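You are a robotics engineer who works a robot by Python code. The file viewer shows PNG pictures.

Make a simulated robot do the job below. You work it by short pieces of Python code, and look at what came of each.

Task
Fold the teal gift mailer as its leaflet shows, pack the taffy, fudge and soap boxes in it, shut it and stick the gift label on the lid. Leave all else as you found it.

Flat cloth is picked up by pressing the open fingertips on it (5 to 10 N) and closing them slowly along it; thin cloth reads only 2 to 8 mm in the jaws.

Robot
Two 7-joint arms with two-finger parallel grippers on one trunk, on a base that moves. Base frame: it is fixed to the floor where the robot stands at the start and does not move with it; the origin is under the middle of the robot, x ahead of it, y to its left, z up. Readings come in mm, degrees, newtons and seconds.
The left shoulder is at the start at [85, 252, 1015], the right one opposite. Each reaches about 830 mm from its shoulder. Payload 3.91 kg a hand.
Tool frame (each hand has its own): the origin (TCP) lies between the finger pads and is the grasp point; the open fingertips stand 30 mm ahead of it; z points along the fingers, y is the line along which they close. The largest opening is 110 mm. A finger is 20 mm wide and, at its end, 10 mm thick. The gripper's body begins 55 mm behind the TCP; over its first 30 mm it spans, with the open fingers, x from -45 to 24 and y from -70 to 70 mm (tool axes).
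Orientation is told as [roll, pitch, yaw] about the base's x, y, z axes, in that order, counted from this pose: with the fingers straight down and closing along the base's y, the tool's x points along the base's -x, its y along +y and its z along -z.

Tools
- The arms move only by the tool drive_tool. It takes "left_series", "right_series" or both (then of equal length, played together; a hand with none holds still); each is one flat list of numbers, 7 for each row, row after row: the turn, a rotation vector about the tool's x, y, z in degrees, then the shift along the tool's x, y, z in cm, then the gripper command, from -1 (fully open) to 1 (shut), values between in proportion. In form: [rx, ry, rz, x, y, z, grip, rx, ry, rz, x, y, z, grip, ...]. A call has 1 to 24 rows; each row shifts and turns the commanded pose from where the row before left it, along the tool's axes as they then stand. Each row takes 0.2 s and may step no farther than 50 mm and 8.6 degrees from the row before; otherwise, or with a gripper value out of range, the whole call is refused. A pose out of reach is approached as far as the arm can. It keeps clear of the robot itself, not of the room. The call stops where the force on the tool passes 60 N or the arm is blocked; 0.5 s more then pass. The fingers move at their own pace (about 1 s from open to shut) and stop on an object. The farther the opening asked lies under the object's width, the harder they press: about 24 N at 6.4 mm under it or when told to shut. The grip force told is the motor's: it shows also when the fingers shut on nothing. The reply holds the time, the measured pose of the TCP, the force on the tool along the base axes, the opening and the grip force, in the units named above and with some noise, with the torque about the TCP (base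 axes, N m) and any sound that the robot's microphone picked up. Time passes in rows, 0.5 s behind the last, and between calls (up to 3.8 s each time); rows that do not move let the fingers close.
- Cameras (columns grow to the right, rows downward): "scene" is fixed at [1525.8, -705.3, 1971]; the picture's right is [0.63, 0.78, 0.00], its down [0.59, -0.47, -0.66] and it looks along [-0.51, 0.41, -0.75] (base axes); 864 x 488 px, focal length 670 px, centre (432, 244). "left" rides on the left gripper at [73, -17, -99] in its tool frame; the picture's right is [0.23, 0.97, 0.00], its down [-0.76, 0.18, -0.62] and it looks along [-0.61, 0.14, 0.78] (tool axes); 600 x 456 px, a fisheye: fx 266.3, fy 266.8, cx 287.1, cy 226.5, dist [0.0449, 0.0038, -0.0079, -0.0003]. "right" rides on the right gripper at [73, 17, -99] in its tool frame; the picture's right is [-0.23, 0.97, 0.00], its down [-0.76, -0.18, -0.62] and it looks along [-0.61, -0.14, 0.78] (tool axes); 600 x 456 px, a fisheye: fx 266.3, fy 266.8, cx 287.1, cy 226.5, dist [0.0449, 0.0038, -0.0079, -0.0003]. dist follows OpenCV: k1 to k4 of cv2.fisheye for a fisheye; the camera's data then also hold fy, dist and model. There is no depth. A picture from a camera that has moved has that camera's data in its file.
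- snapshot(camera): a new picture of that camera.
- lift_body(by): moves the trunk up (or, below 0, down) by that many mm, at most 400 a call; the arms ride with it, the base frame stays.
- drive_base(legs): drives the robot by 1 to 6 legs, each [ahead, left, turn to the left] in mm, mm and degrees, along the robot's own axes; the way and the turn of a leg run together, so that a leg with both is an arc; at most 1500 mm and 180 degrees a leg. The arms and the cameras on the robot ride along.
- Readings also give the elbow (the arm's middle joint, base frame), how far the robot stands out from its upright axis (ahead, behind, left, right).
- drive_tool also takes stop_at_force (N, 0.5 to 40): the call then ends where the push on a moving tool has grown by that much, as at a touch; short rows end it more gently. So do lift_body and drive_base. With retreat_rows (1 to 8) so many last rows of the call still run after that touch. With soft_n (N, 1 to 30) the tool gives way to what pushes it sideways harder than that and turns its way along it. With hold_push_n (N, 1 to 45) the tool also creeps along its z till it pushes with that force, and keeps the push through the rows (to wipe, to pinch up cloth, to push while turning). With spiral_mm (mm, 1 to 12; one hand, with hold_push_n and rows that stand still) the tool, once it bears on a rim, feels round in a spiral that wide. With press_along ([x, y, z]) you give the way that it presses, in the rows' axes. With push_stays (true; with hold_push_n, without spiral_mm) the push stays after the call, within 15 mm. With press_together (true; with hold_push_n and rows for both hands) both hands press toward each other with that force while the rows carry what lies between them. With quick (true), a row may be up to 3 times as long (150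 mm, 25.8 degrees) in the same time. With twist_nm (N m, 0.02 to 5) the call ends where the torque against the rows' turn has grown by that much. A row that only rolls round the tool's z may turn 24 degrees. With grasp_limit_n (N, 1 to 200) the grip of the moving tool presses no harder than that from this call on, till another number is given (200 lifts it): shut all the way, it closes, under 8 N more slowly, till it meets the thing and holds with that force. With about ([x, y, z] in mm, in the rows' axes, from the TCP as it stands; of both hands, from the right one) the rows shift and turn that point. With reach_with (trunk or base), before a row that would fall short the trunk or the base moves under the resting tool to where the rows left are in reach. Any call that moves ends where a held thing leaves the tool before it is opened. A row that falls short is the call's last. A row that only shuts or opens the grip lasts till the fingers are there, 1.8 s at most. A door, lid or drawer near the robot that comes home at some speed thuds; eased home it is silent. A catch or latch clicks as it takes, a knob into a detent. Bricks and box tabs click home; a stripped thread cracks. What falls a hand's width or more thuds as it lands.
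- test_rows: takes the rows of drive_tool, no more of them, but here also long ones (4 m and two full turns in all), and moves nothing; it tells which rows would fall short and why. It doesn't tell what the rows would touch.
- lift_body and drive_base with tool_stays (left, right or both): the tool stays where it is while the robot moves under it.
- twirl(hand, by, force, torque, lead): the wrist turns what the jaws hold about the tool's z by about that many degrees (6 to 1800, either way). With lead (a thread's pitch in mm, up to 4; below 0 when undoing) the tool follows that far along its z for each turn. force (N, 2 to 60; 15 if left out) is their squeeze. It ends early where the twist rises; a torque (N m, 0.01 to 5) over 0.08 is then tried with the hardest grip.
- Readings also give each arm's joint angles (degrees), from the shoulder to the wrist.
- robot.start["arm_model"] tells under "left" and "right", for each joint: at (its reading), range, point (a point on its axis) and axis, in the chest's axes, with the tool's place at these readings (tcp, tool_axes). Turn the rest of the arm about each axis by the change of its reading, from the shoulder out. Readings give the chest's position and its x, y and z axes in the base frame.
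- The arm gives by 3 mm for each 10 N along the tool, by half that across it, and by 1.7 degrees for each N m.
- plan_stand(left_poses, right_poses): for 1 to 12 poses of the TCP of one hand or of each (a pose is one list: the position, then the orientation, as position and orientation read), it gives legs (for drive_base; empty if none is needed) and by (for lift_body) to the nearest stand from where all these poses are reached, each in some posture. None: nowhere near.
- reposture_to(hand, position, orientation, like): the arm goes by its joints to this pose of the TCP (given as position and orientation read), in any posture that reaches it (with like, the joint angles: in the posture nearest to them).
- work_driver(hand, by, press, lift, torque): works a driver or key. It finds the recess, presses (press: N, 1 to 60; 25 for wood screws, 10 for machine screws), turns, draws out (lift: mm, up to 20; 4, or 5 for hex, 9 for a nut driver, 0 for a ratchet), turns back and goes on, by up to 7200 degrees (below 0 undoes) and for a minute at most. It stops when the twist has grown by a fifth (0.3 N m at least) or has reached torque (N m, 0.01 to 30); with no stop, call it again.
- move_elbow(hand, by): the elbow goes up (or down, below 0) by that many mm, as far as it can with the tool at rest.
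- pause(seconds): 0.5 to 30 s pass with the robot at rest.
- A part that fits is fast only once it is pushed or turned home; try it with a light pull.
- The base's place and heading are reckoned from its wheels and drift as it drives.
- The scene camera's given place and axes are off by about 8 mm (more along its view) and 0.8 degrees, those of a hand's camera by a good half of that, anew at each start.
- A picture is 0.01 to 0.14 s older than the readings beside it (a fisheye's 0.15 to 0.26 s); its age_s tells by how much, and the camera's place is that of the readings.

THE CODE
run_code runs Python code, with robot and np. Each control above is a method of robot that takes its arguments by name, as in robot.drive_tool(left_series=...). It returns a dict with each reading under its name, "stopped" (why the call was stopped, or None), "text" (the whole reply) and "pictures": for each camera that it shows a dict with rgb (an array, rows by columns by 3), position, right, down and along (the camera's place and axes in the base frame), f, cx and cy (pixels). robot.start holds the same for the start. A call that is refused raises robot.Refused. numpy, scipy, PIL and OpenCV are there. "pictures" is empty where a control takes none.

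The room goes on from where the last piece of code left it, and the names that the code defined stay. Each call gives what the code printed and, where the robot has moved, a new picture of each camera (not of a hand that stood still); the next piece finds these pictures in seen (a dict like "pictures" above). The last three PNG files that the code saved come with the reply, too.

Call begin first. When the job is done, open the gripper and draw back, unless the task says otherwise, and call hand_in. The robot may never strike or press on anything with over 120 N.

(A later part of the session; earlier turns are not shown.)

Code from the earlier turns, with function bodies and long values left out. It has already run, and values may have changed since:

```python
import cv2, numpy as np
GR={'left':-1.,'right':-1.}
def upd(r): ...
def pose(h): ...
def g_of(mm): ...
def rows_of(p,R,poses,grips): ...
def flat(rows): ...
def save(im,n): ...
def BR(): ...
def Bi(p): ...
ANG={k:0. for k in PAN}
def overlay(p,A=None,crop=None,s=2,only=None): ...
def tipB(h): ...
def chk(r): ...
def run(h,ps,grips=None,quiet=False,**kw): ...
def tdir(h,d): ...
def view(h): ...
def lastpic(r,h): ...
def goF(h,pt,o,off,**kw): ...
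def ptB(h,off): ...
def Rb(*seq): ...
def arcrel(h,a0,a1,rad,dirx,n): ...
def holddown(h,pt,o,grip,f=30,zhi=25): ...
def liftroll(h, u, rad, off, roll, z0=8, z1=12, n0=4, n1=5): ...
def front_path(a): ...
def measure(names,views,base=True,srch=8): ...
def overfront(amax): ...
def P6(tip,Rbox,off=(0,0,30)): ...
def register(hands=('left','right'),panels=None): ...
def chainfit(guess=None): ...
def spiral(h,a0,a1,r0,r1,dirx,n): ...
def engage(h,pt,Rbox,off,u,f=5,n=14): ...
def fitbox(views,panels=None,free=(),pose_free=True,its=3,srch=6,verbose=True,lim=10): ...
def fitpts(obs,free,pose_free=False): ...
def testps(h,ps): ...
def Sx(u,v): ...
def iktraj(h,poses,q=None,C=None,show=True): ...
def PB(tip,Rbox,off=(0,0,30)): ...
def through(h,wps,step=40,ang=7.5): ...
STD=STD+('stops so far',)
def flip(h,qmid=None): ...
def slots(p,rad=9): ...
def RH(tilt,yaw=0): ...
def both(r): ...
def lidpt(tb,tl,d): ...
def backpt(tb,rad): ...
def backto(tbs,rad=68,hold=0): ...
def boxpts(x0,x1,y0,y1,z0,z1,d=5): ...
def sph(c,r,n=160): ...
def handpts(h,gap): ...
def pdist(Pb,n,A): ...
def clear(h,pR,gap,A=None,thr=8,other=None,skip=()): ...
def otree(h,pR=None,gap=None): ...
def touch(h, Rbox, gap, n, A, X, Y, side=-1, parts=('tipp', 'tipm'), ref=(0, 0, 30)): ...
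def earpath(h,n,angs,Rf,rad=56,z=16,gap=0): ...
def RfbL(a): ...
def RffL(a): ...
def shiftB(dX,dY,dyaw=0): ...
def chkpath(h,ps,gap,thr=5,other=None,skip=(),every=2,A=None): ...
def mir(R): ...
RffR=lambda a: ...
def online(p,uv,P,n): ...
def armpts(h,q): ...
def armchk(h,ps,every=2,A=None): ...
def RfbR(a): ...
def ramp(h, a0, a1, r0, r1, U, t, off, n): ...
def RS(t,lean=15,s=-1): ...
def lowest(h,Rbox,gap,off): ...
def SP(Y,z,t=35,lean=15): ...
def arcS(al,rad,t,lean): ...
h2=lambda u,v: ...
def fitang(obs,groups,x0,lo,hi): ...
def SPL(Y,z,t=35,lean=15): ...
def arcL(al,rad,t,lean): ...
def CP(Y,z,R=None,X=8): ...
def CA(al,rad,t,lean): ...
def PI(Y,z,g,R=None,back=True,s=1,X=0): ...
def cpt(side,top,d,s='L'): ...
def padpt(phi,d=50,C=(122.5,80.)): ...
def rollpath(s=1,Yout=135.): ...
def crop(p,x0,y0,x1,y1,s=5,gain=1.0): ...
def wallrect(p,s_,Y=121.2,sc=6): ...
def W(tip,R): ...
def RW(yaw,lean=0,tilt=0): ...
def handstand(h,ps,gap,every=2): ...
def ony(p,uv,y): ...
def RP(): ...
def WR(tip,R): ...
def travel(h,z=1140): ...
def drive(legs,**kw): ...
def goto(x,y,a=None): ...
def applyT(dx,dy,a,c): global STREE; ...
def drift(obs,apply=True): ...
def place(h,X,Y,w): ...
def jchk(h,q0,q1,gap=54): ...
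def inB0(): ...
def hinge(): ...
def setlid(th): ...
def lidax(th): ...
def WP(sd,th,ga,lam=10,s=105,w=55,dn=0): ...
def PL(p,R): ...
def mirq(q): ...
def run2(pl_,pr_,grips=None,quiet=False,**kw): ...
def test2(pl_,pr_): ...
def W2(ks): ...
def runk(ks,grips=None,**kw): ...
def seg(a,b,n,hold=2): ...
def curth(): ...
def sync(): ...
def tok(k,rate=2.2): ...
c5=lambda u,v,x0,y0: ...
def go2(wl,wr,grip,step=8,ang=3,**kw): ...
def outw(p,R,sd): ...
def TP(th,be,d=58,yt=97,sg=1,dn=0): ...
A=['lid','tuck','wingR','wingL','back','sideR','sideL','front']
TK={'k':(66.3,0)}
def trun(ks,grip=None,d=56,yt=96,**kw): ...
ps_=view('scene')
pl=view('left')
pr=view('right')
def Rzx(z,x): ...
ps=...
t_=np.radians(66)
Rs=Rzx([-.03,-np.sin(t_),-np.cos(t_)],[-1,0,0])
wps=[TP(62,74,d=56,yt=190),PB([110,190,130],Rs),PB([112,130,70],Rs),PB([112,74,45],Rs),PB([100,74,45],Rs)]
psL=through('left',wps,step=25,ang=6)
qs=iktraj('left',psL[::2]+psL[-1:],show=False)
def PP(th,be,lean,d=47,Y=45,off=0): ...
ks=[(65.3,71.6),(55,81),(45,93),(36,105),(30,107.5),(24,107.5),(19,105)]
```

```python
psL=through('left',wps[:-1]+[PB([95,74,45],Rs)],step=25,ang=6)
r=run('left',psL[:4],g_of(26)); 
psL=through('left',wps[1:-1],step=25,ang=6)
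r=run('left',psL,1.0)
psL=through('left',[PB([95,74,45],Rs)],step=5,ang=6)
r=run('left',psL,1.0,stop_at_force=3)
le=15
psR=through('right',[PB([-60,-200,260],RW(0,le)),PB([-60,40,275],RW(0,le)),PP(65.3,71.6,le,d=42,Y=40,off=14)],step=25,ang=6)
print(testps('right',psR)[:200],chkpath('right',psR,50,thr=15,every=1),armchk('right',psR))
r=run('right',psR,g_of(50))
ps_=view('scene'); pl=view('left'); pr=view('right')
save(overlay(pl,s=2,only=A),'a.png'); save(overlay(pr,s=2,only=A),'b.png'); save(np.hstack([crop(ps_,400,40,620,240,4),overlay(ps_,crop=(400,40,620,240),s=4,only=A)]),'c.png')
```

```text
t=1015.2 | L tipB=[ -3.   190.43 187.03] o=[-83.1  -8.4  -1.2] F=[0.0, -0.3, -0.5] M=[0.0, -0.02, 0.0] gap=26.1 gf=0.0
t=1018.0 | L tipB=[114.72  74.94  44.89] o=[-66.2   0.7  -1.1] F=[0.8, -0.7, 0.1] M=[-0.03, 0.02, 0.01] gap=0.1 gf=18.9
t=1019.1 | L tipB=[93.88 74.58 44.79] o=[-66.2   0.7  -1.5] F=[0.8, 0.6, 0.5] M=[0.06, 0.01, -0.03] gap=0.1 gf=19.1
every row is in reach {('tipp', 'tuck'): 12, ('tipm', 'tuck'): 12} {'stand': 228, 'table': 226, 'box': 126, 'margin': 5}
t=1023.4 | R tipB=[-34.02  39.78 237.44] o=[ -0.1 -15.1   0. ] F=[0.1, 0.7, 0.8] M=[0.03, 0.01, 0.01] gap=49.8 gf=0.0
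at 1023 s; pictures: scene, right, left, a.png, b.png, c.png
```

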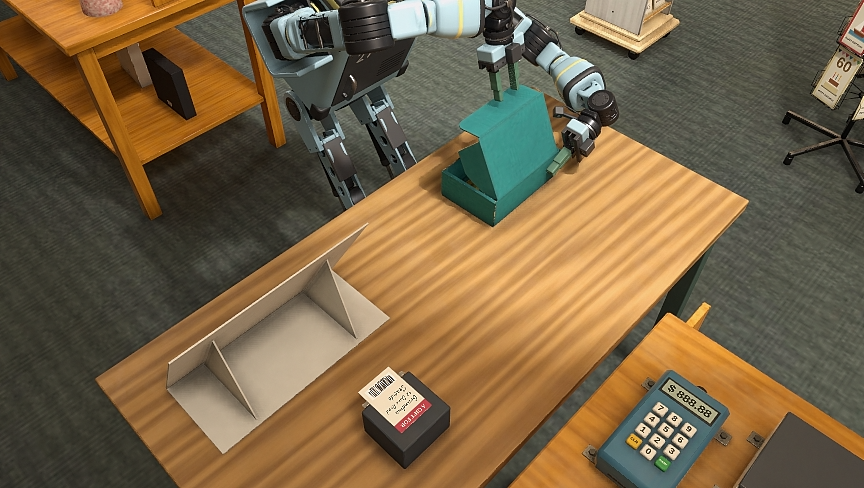

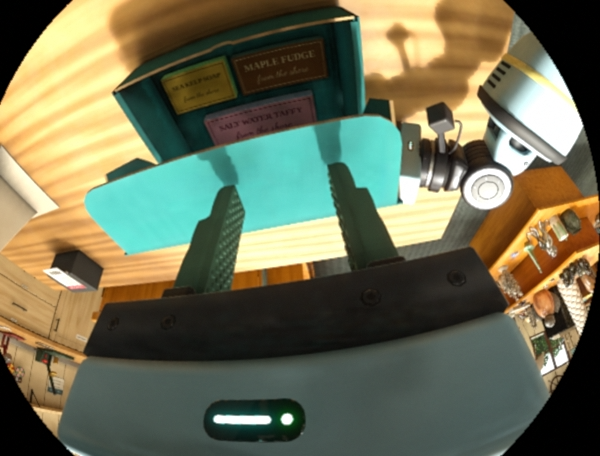

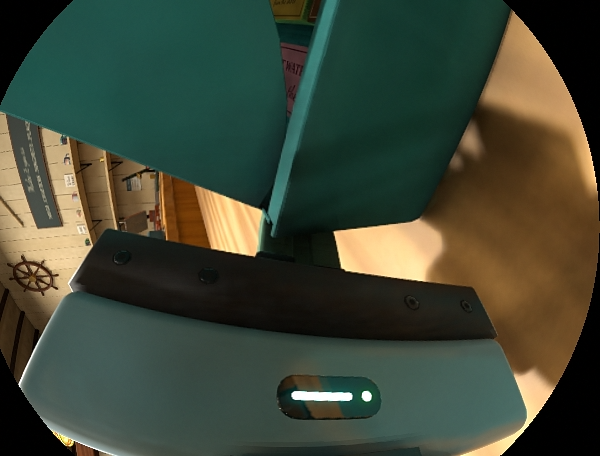

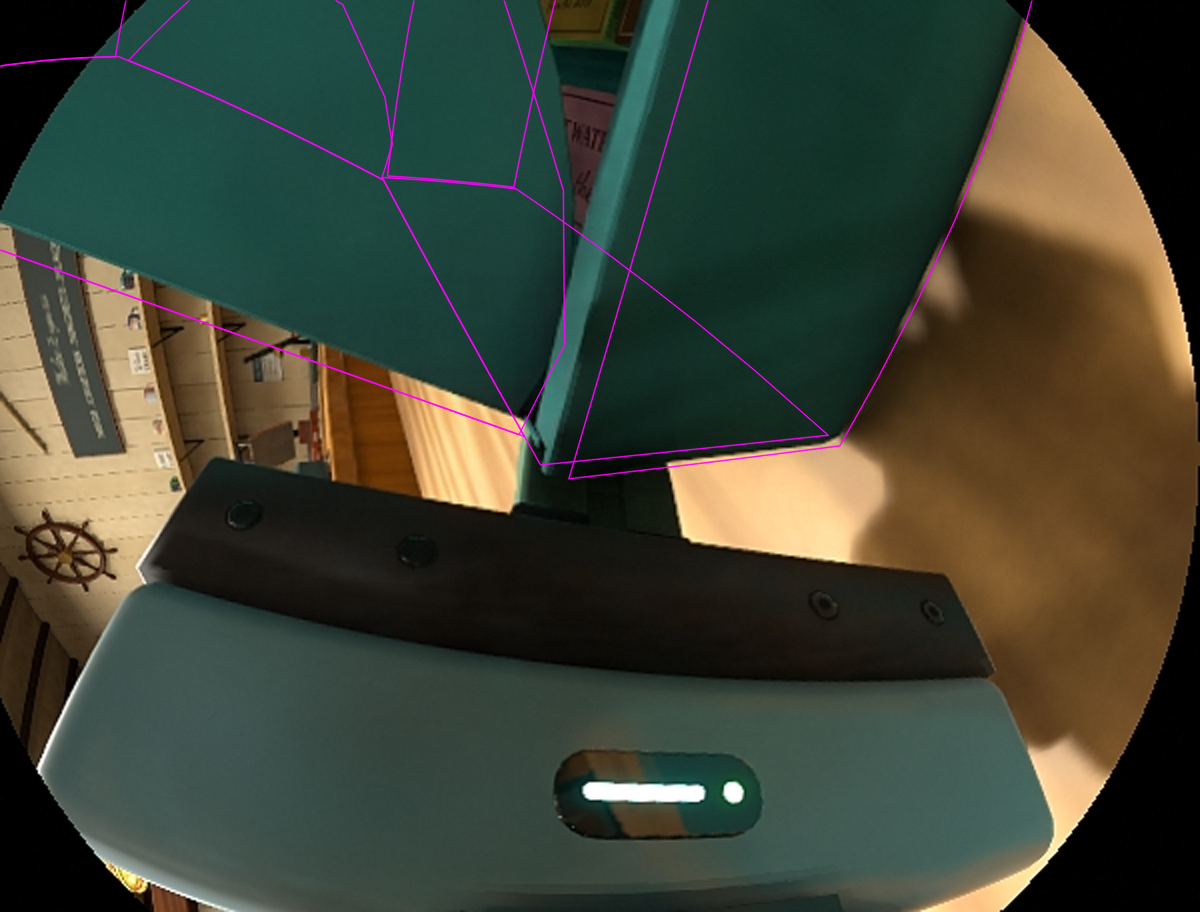

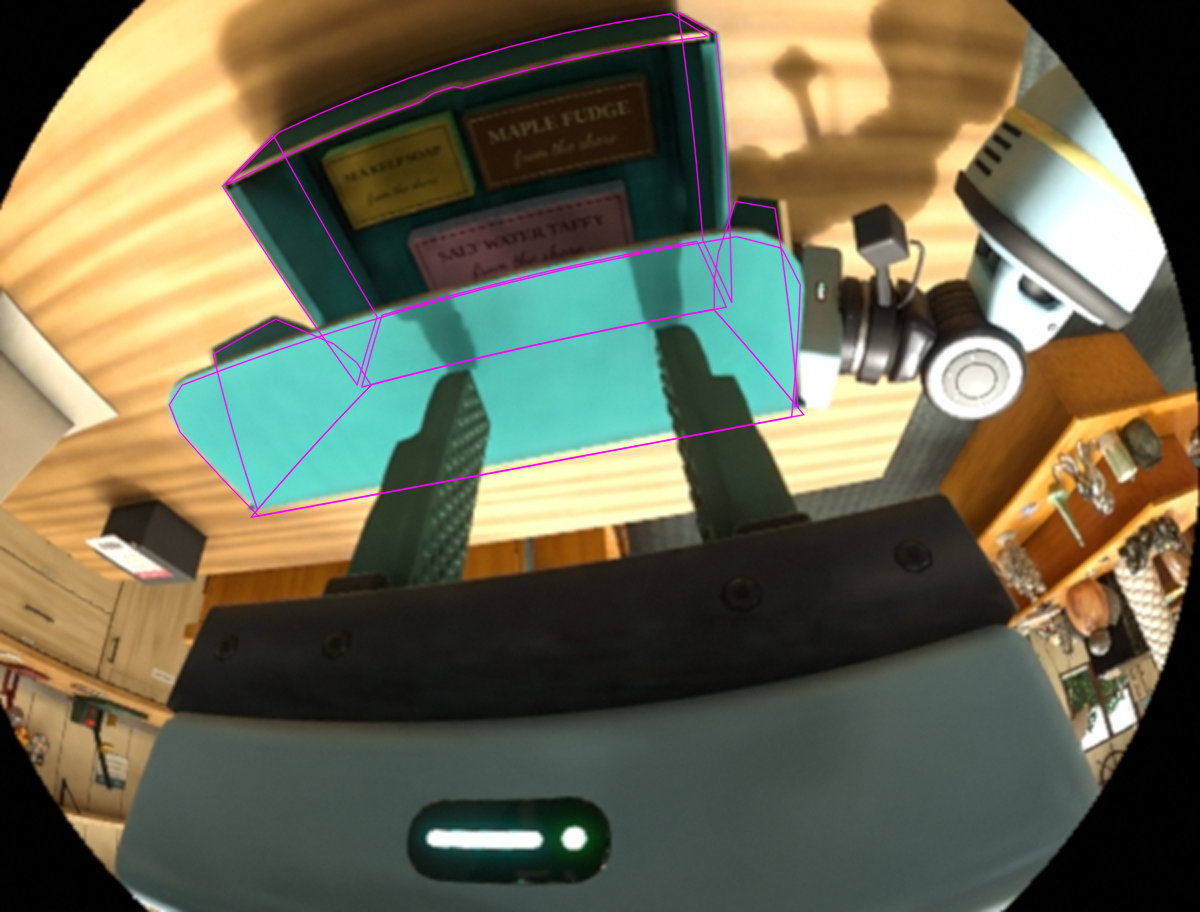

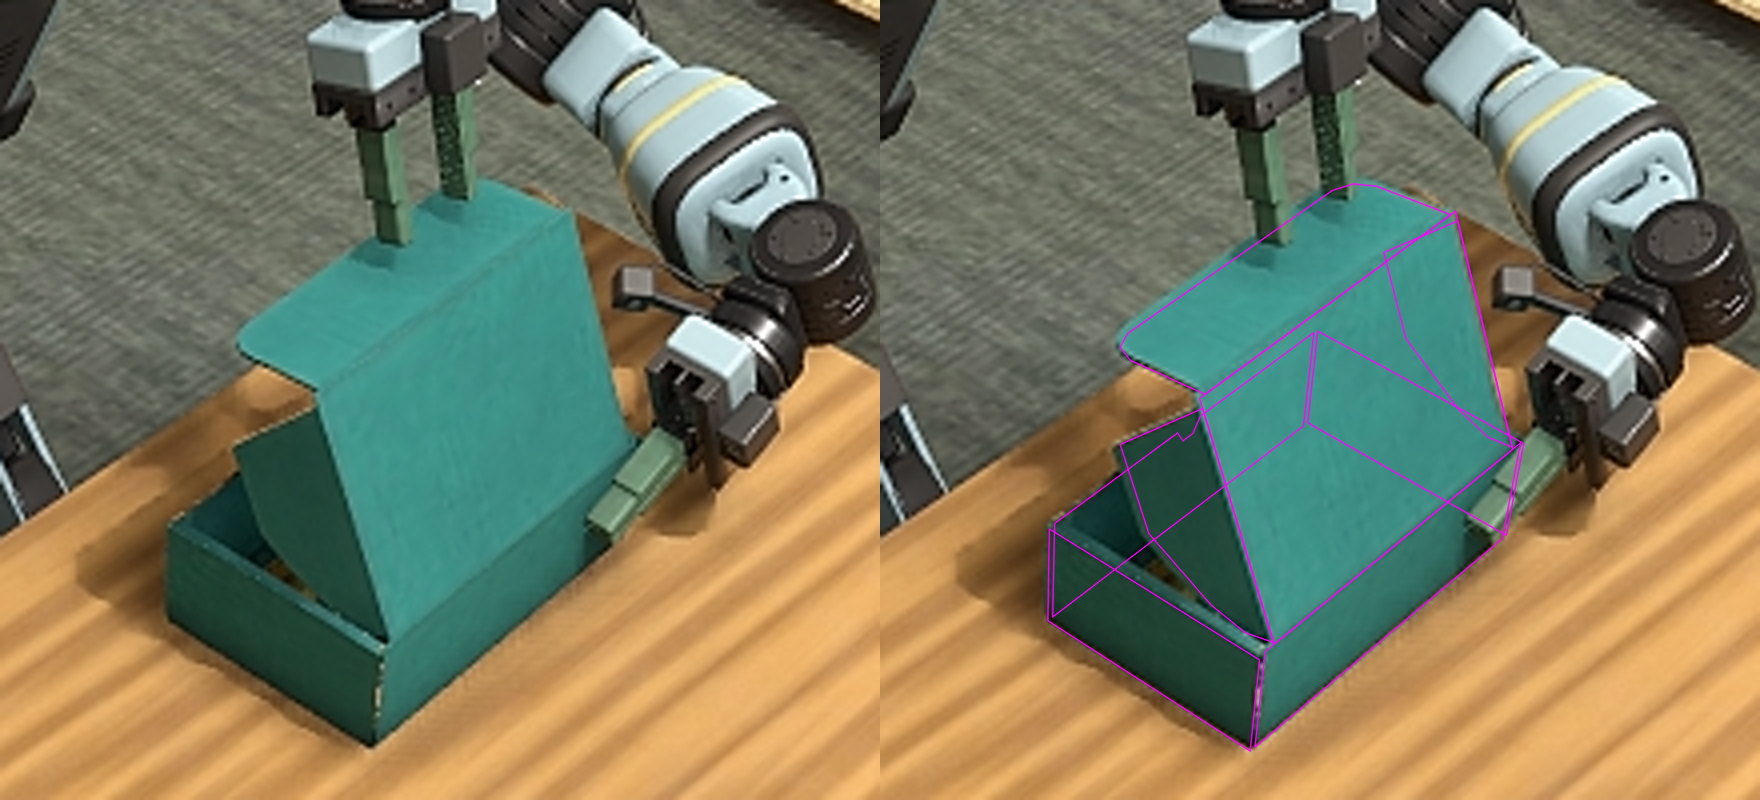

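```python
PK={'k':(65.3,71.6),'p':None}
def prun(k,n,d=42,hold=2,**kw):
    ks=seg(PK['k'],k,n,hold); ps=[PP(a,b,le,d=d,Y=40) for a,b in ks]
    p0=PK['p'] or pose('right')
    rows=rows_of(*p0,ps,GR['right'])
    r=upd(robot.drive_tool(right_series=flat(rows),**kw)); chk(r)
    if not r['stopped']: PK['k']=k; PK['p']=ps[-1]
    else: PK['p']=None
    p,R=pose('right'); q,Q=ps[-1]
    print('t=%.1f'%r['time_s'],np.round(k,1),'tip',tipB('right').round(1),'err',(BR().T@(p-q)).round(1),'FR',(BR().T@r.get('right_mean force',r['right_contact_force'])).round(1),'FL',(BR().T@r['left_contact_force']).round(1),r['stopped'],[l for l in r['text'].split('\n') if not l.startswith(STD)])
    return r
r=run('right',through('right',[PP(65.3,71.6,le,d=42,Y=40,off=2)],step=5),stop_at_force=6)
for k,n in(((55,81),8),((46,92),8),((40,100),6)):
    r=prun(k,n,stop_at_force=15)
    if r['stopped']: break
def look3(fit=True):
    global ps_,pl,pr
    ps_=view('scene'); pl=view('left'); pr=view('right')
    if fit: fitbox([ps_,pr],panels=A,free=('lid','tuck'),srch=6,lim=10); print('theta',180-ANG['back']-ANG['lid'])
    save(crop(pl,0,0,600,300,2,1.5),'a.png'); save(np.vstack([crop(pr,0,0,600,280,2,1.3),overlay(pr,s=2,only=A,crop=(0,0,600,280))]),'b.png'); save(np.hstack([crop(ps_,400,40,620,240,4),overlay(ps_,crop=(400,40,620,240),s=4,only=A)]),'c.png')
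setlid(PK['k'][0]); ANG['tuck']=PK['k'][1]; ANG['wingL']=ANG['wingR']=88
look3(False)
```

```text
t=1024.5 | R tipB=[-32.7   39.73 224.64] o=[ -0.1 -15.1   0. ] F=[-0.9, 0.9, 1.0] M=[0.01, -0.01, 0.02] gap=49.8 gf=0.1
t=1026.7 [55 81] tip [-57.   40.6 194. ] err [-0.9  0.5  0.2] FR [ 0.1 -0.3  2. ] FL [ 0.5  0.2 -0.3] None []
t=1028.9 [46 92] tip [-68.9  41.1 163.3] err [-1.   0.9 -1.9] FR [-0.2 -0.   0. ] FL [ 0.1 -0.   0.5] None []
t=1030.7 [ 40 100] tip [-73.2  41.2 145.7] err [-1.4  1.  -0.4] FR [-0.4  0.1  0.2] FL [0.4 0.6 0.7] None []
at 1031 s; pictures: scene, right, a.png, b.png, c.png
```

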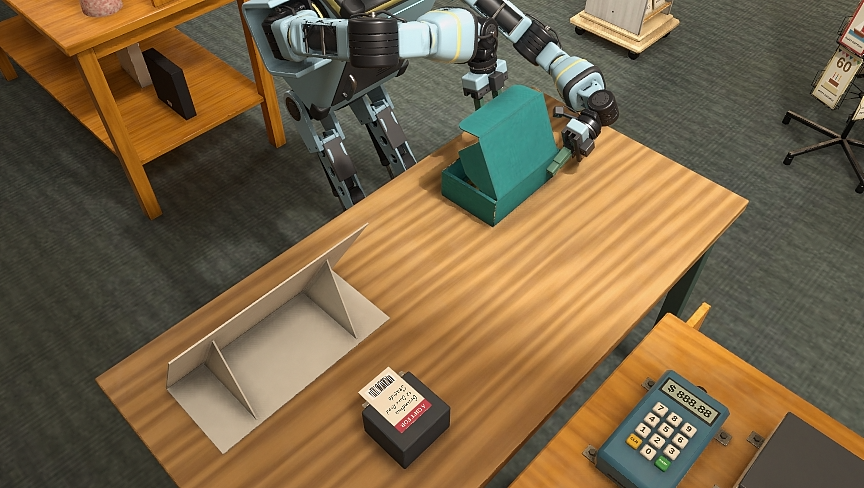

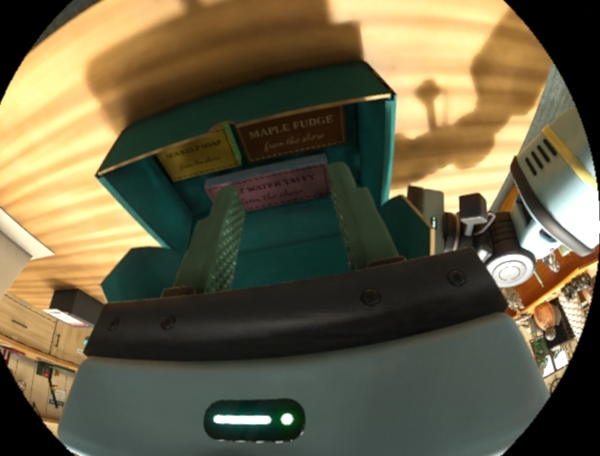

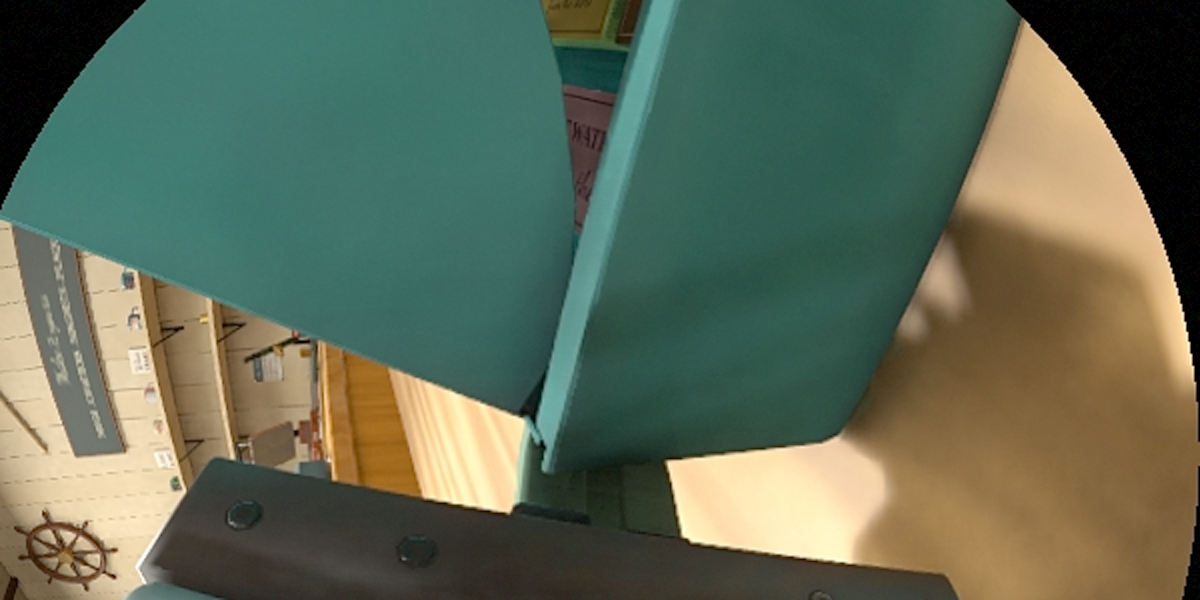

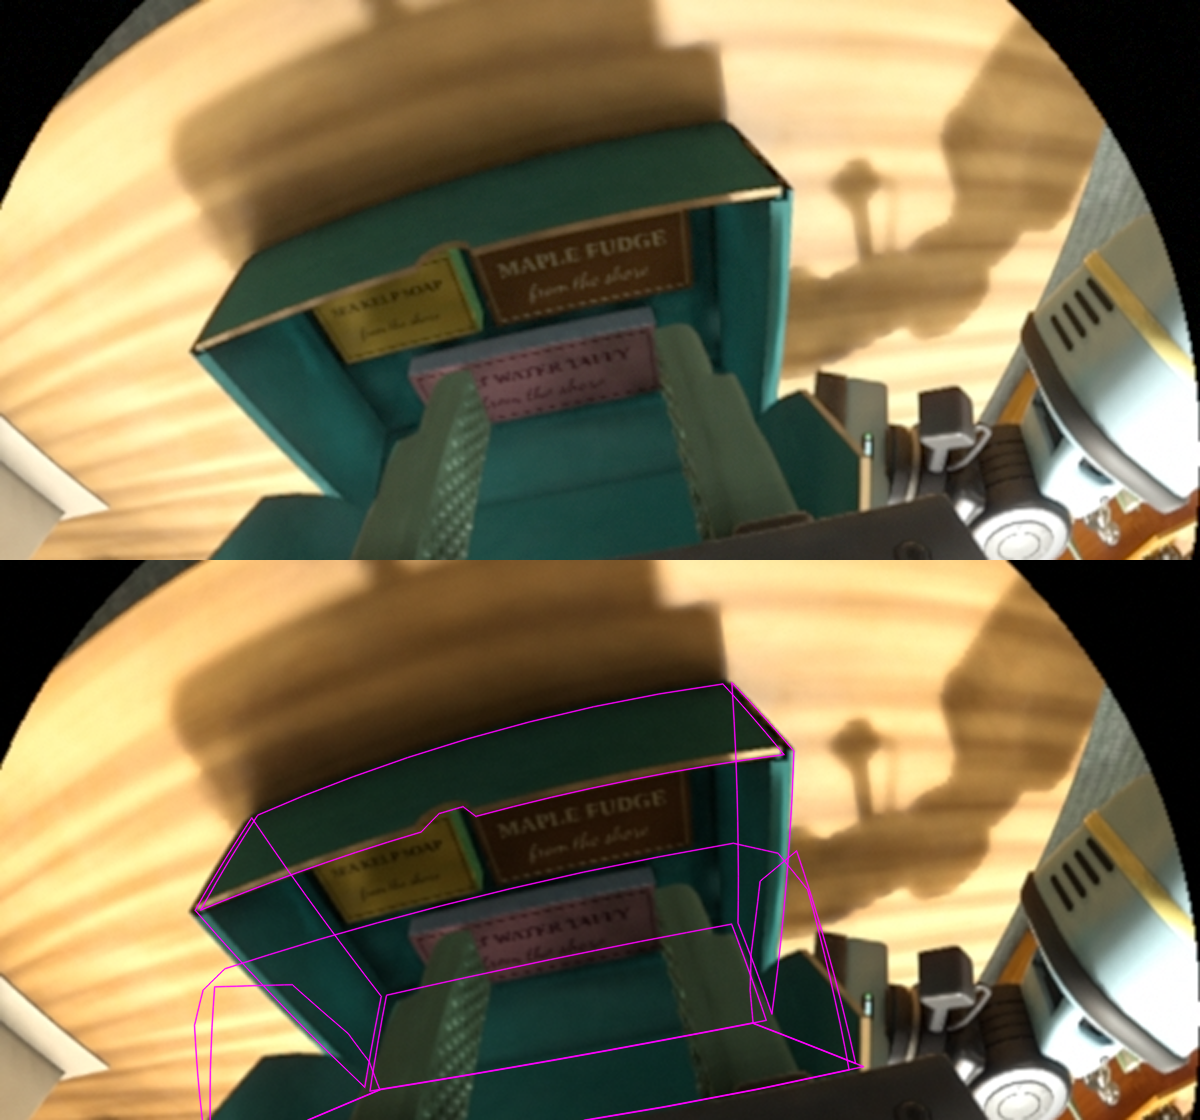

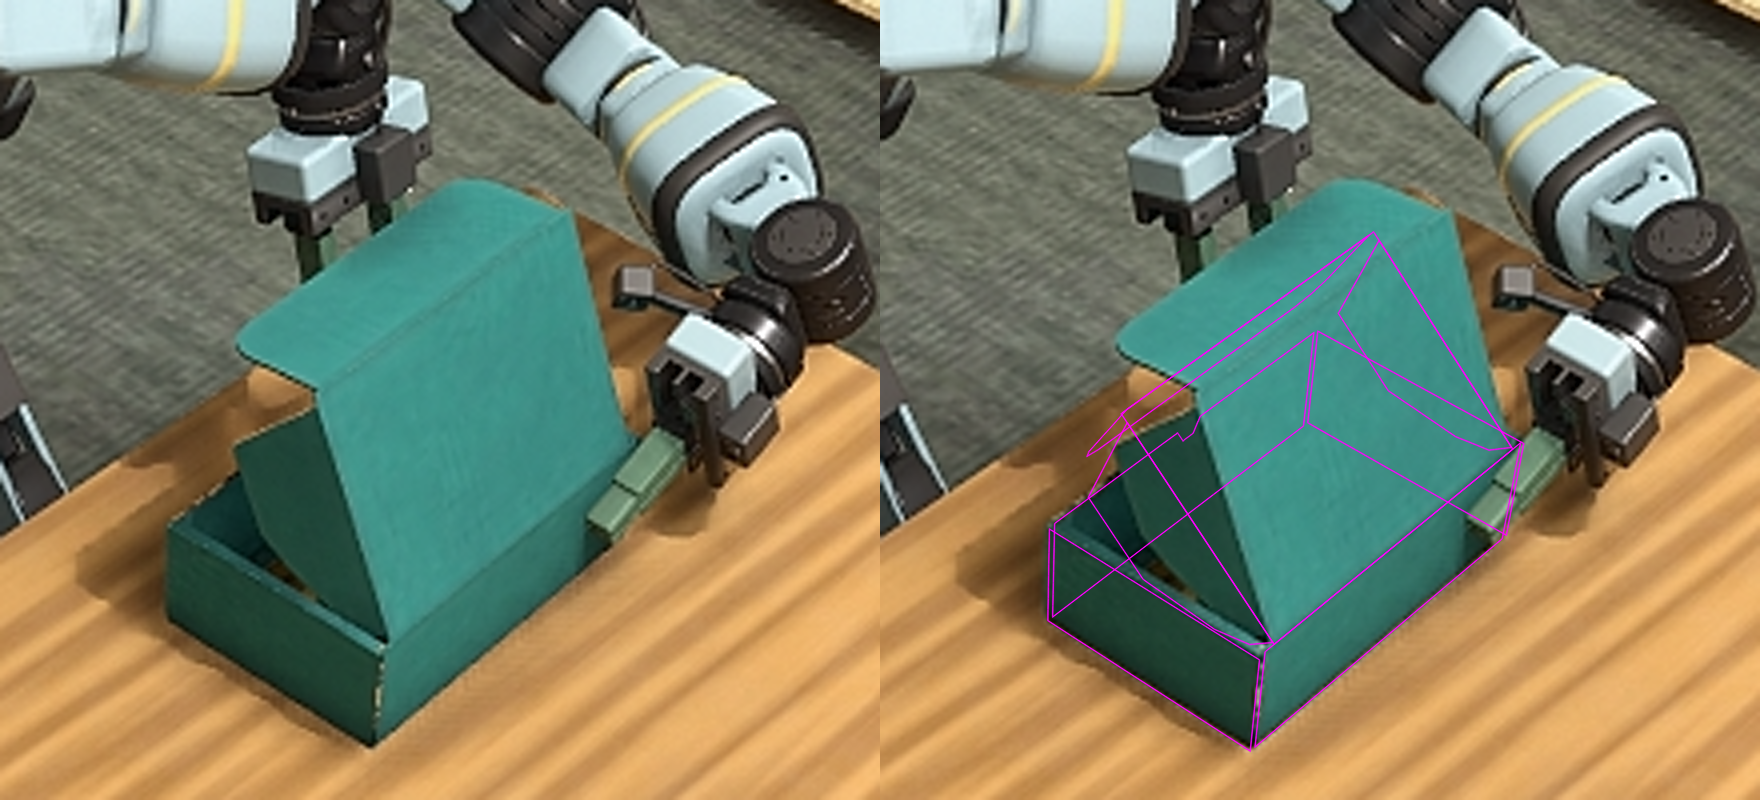

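```python
setlid(65.3); ANG['tuck']=71.6; ANG['wingL']=ANG['wingR']=85
def VP(th,be,d=42,g=52,Y=35,off=0,gl=1.0):
    es,ew=lidax(th); b=np.radians(be); t=np.cos(b)*es+np.sin(b)*ew; n=np.cos(b)*ew-np.sin(b)*es
    E=hinge()+160*es+np.array([0,Y,0.]); C=E+d*t-1.3*n
    # second contact on lid outer face (+gl gap) at distance g from C
    O=E-(1.3+gl)*ew; v=O-C; bb_=v@(-es); e=-bb_+np.sqrt(bb_**2-(v@v-g*g)); D=O-e*es
    u=(D-C)/g; z=np.array([u[2],0,-u[0]]); x=np.array([0,-1.,0]); R=np.c_[x,np.cross(z,x),z]
    return PB((C+D)/2-off*z,R)
for k in [(65.3,71.6),(55,81),(46,92),(40,100),(32,106),(24,107),(19,104)]:
    p,R=VP(*k); Rb_=BR().T@R; print(k,Bi(p+R@[0,0,30]).round(1),'lean',np.degrees(np.arctan2(Rb_[0,2],-Rb_[2,2])).round(1))
p,R=pose('right')
wps=[(p+BR()@np.array([-25,0,20.]),R),PB([-100,40,265],RW(0,15)),PB([-60,35,275],RW(90,0)),VP(65.3,71.6,off=25)]
psR=through('right',wps,step=25,ang=6)
print(testps('right',psR)[:300],chkpath('right',psR,52,thr=15,every=1,other=otree('left') ),armchk('right',psR))
pp=psR+[VP(*k) for k in [(65.3,71.6),(55,81),(46,92),(40,100),(32,106),(24,107),(19,104)]]
print(testps('right',pp)[:300]); qs=iktraj('right',pp[::3]+pp[-1:])
```

```text
(65.3, 71.6) [ -0.9  35.  218.4] lean -11.9
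(55, 81) [-21.7  35.  196.4] lean 1.9
(46, 92) [-33.5  35.  173.1] lean 12.5
(40, 100) [-37.5  35.  156.7] lean 17.6
(32, 106) [-42.3  35.  137. ] lean 23.8
(24, 107) [-48.   35.  118.9] lean 31.5
(19, 104) [-53.2  35.  107.9] lean 37.5
every row is in reach {} {'stand': 257, 'table': 308, 'box': 112, 'margin': 11}
every row is in reach
r [-86.  41. 156.] [131.   8. -98. 108.  87. -82.  97.] err 0 0 elbow [ 527.  -71. 1212.] wrist [ 473.  229. 1168.]
r [-99.  41. 215.] [135.   9. -91. 108.  93. -88.  97.] err 0 0 elbow [ 521.  -76. 1237.] wrist [ 459.  227. 1228.]
r [-97.  40. 266.] [138.   9. -87. 104.  98. -91.  87.] err 0 0 elbow [ 513.  -79. 1261.] wrist [ 464.  225. 1279.]
r [-90.  40. 267.] [137.  10. -86. 102. 100. -91.  67.] err 0 0 elbow [ 516.  -83. 1253.] wrist [ 482.  222. 1283.]
r [-82.  39. 269.] [136.  10. -85.  98. 102. -92.  47.] err 0 0 elbow [ 518.  -83. 1248.] wrist [ 501.  222. 1286.]
r [-75.  38. 271.] [136.  10. -85.  94. 104. -93.  27.] err 0 0 elbow [ 518.  -80. 1246.] wrist [ 520.  226. 1290.]
r [-68.  37. 273.] [136.   8. -86.  89. 107. -95.   7.] err 0 0 elbow [ 518.  -73. 1246.] wrist [ 538.  232. 1293.]
r [-60.  35. 275.] [136.   7. -87.  84. 109. -97. -13.] err 0 0 elbow [ 516.  -62. 1249.] wrist [ 554.  240. 1295.]
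r [-12.  35. 251.] [ 132.    0.  -90.   64.  112. -101.  -27.] err 0 0 elbow [ 517.  -26. 1224.] wrist [ 635.  256. 1268.]
r [-22.  35. 196.] [129.   6. -92.  82. 100. -90. -16.] err 0 0 elbow [ 527.  -57. 1205.] wrist [ 584.  246. 1216.]
r [-42.  35. 137.] [126.   9. -99. 107.  73. -83.   7.] err 0 0 elbow [ 533.  -75. 1184.] wrist [ 484.  227. 1138.]
r [-53.  35. 108.] [ 122.    7. -104.  116.   53.  -87.   21.] err 0 0 elbow [ 535.  -63. 1161.] wrist [ 429.  216. 1083.]
at 1031 s; pictures: scene
```

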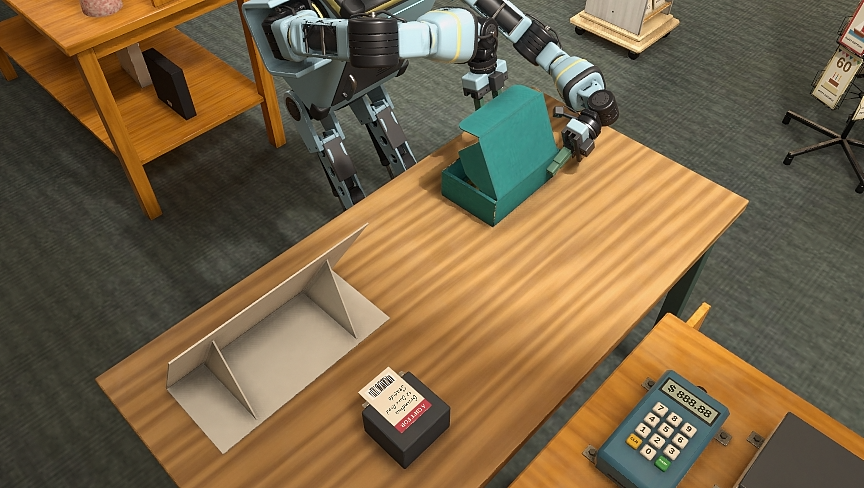

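```python
YP=50
p,R=pose('right')
wps=[(p+BR()@np.array([-25,0,20.]),R),PB([-100,40,265],RW(0,15)),PB([-60,YP,275],RW(90,0)),VP(65.3,71.6,off=25,Y=YP)]
psR=through('right',wps,step=25,ang=6)
print(testps('right',psR)[:300])
r=run('right',psR,g_of(52))
r=run('right',through('right',[VP(65.3,71.6,off=3,Y=YP)],step=5),stop_at_force=6)
def look3(fit=True):
    global ps_,pl,pr
    ps_=view('scene'); pl=view('left'); pr=view('right')
    if fit: fitbox([ps_,pr],panels=A,free=('lid','tuck'),srch=6,lim=10); print('theta',180-ANG['back']-ANG['lid'])
    save(np.vstack([crop(pr,0,0,600,300,2,1.3),overlay(pr,s=2,only=A,crop=(0,0,600,300))]),'b.png'); save(np.hstack([crop(ps_,400,40,620,240,4),overlay(ps_,crop=(400,40,620,240),s=4,only=A)]),'c.png')
look3(False)
```

```text
every row is in reach
t=1036.8 | R tipB=[  5.02  47.67 241.86] o=[12.   0.1 90.3] F=[-0.8, 0.6, -0.2] M=[0.0, -0.03, 0.02] gap=51.6 gf=0.0
t=1038.3 | R tipB=[ -0.16  52.71 221.95] o=[11.9  0.3 89.8] F=[-0.5, 0.1, 0.0] M=[-0.04, -0.02, 0.01] gap=51.6 gf=0.1
at 1038 s; pictures: scene, right, b.png, c.png
```

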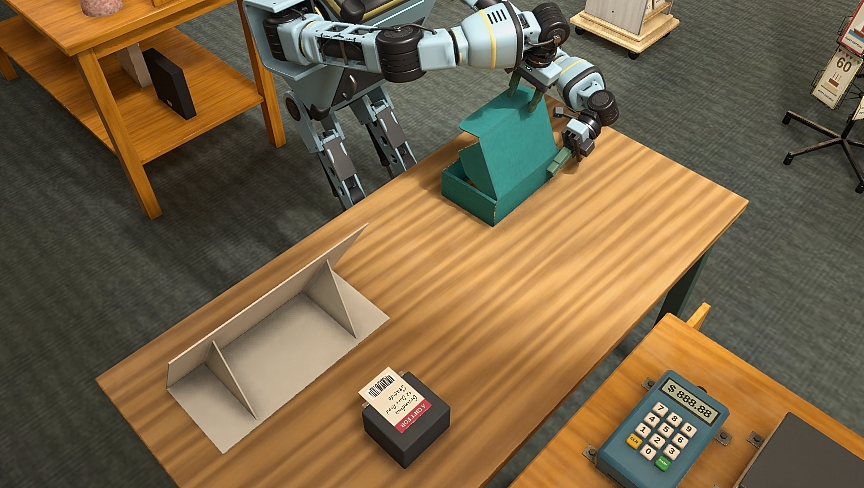

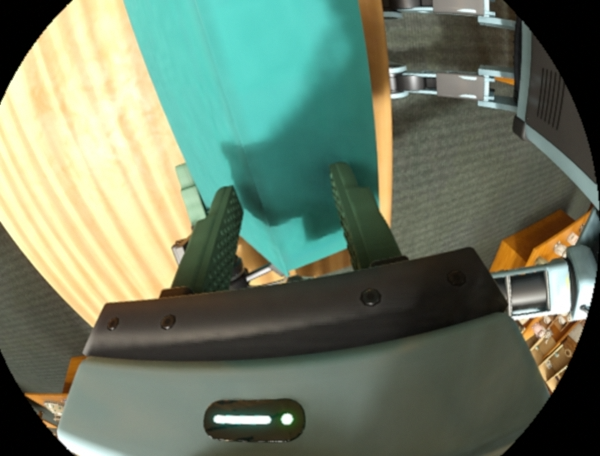

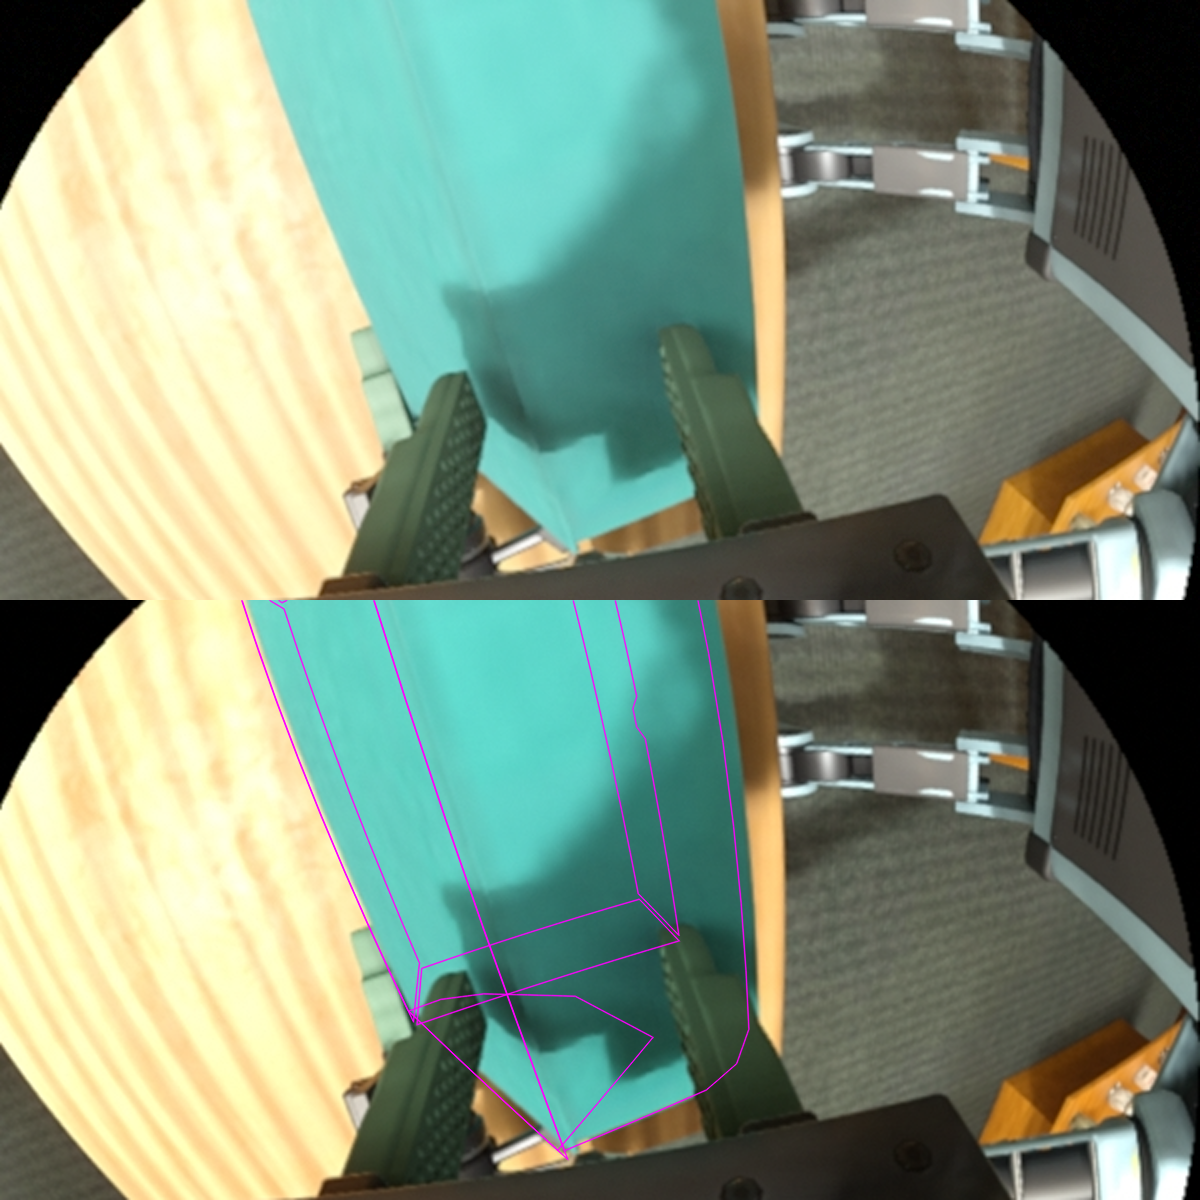

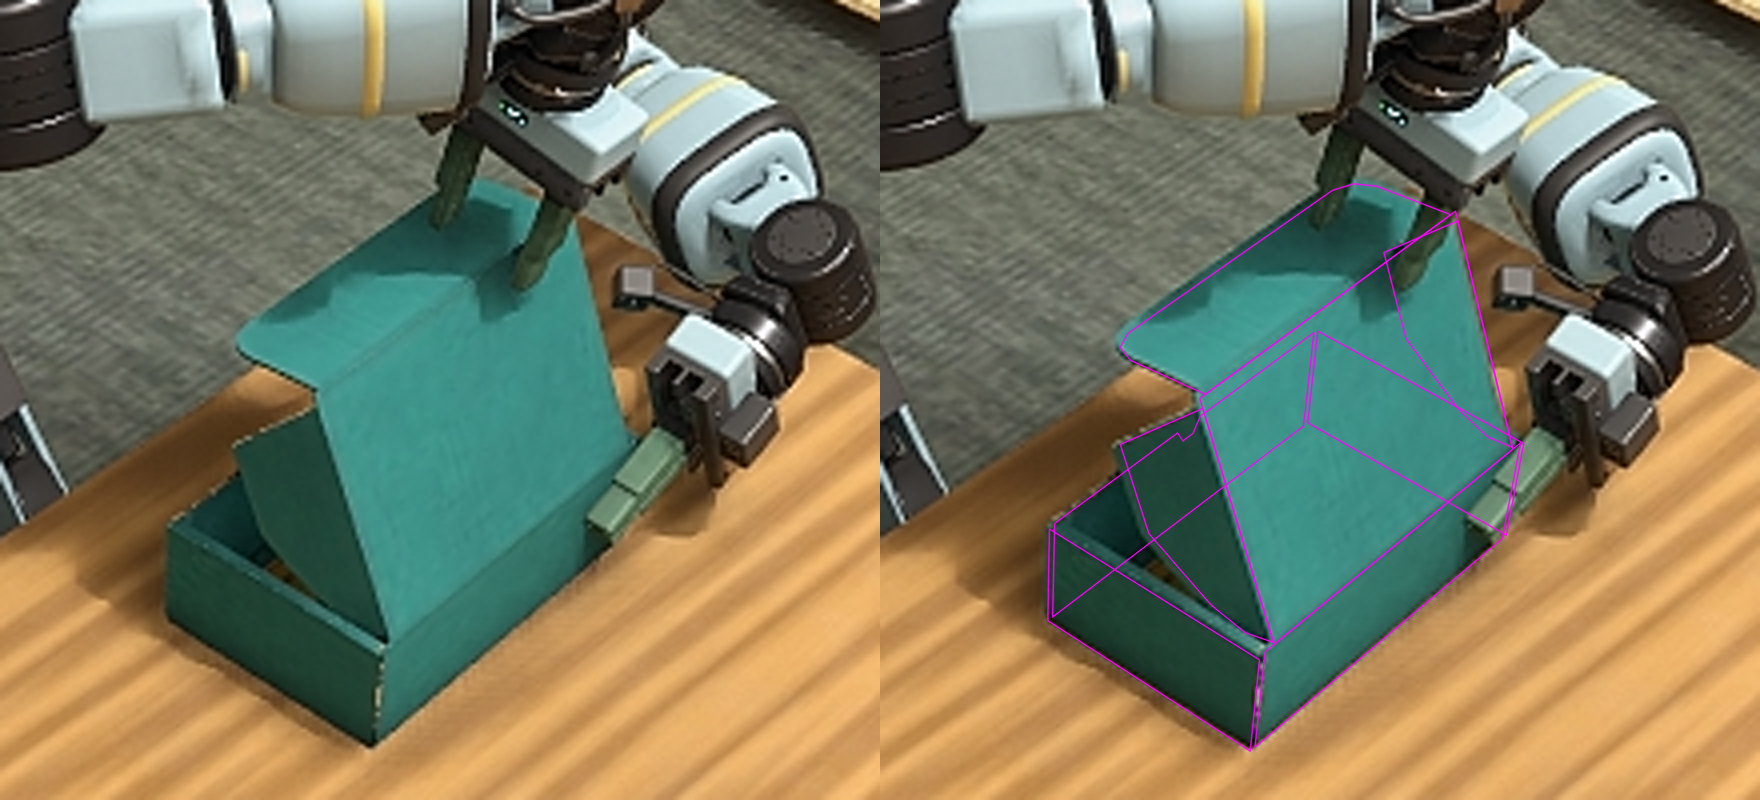

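```python
PK={'k':(65.3,71.6),'p':None}
def prun(k,n,d=42,hold=2,**kw):
    ks=seg(PK['k'],k,n,hold); ps=[VP(a,b,d=d,Y=YP) for a,b in ks]
    p0=PK['p'] or pose('right')
    rows=rows_of(*p0,ps,GR['right'])
    r=upd(robot.drive_tool(right_series=flat(rows),**kw)); chk(r)
    if not r['stopped']: PK['k']=k; PK['p']=ps[-1]
    else: PK['p']=None
    p,R=pose('right'); q,Q=ps[-1]
    print('t=%.1f'%r['time_s'],np.round(k,1),'tip',tipB('right').round(1),'err',(BR().T@(p-q)).round(1),'FR',(BR().T@r.get('right_mean force',r['right_contact_force'])).round(1),'FL',(BR().T@r['left_contact_force']).round(1),r['stopped'],[l for l in r['text'].split('\n') if not l.startswith(STD)])
    return r
for k,n in(((55,81),8),((46,92),8),((40,100),6)):
    r=prun(k,n,stop_at_force=18)
    if r['stopped']: break
setlid(PK['k'][0]); ANG['tuck']=PK['k'][1]; ANG['wingL']=ANG['wingR']=88
look3(False)
```

```text
t=1040.5 [55 81] tip [-22.5  50.5 199.1] err [-1.   0.3  2.7] FR [-1.4  0.1  3.2] FL [0.6 0.1 0.6] None []
t=1042.7 [46 92] tip [-34.5  50.  175.8] err [-0.9 -0.3  2.7] FR [-2.  -0.8  3.2] FL [ 0.9  0.3 -0.5] None []
t=1044.5 [ 40 100] tip [-39.6  49.5 158. ] err [-2.  -0.7  1.3] FR [-2.3  0.4  3.1] FL [ 1.5 -0.3 -0.3] None []
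at 1045 s; pictures: scene, right, b.png, c.png
```

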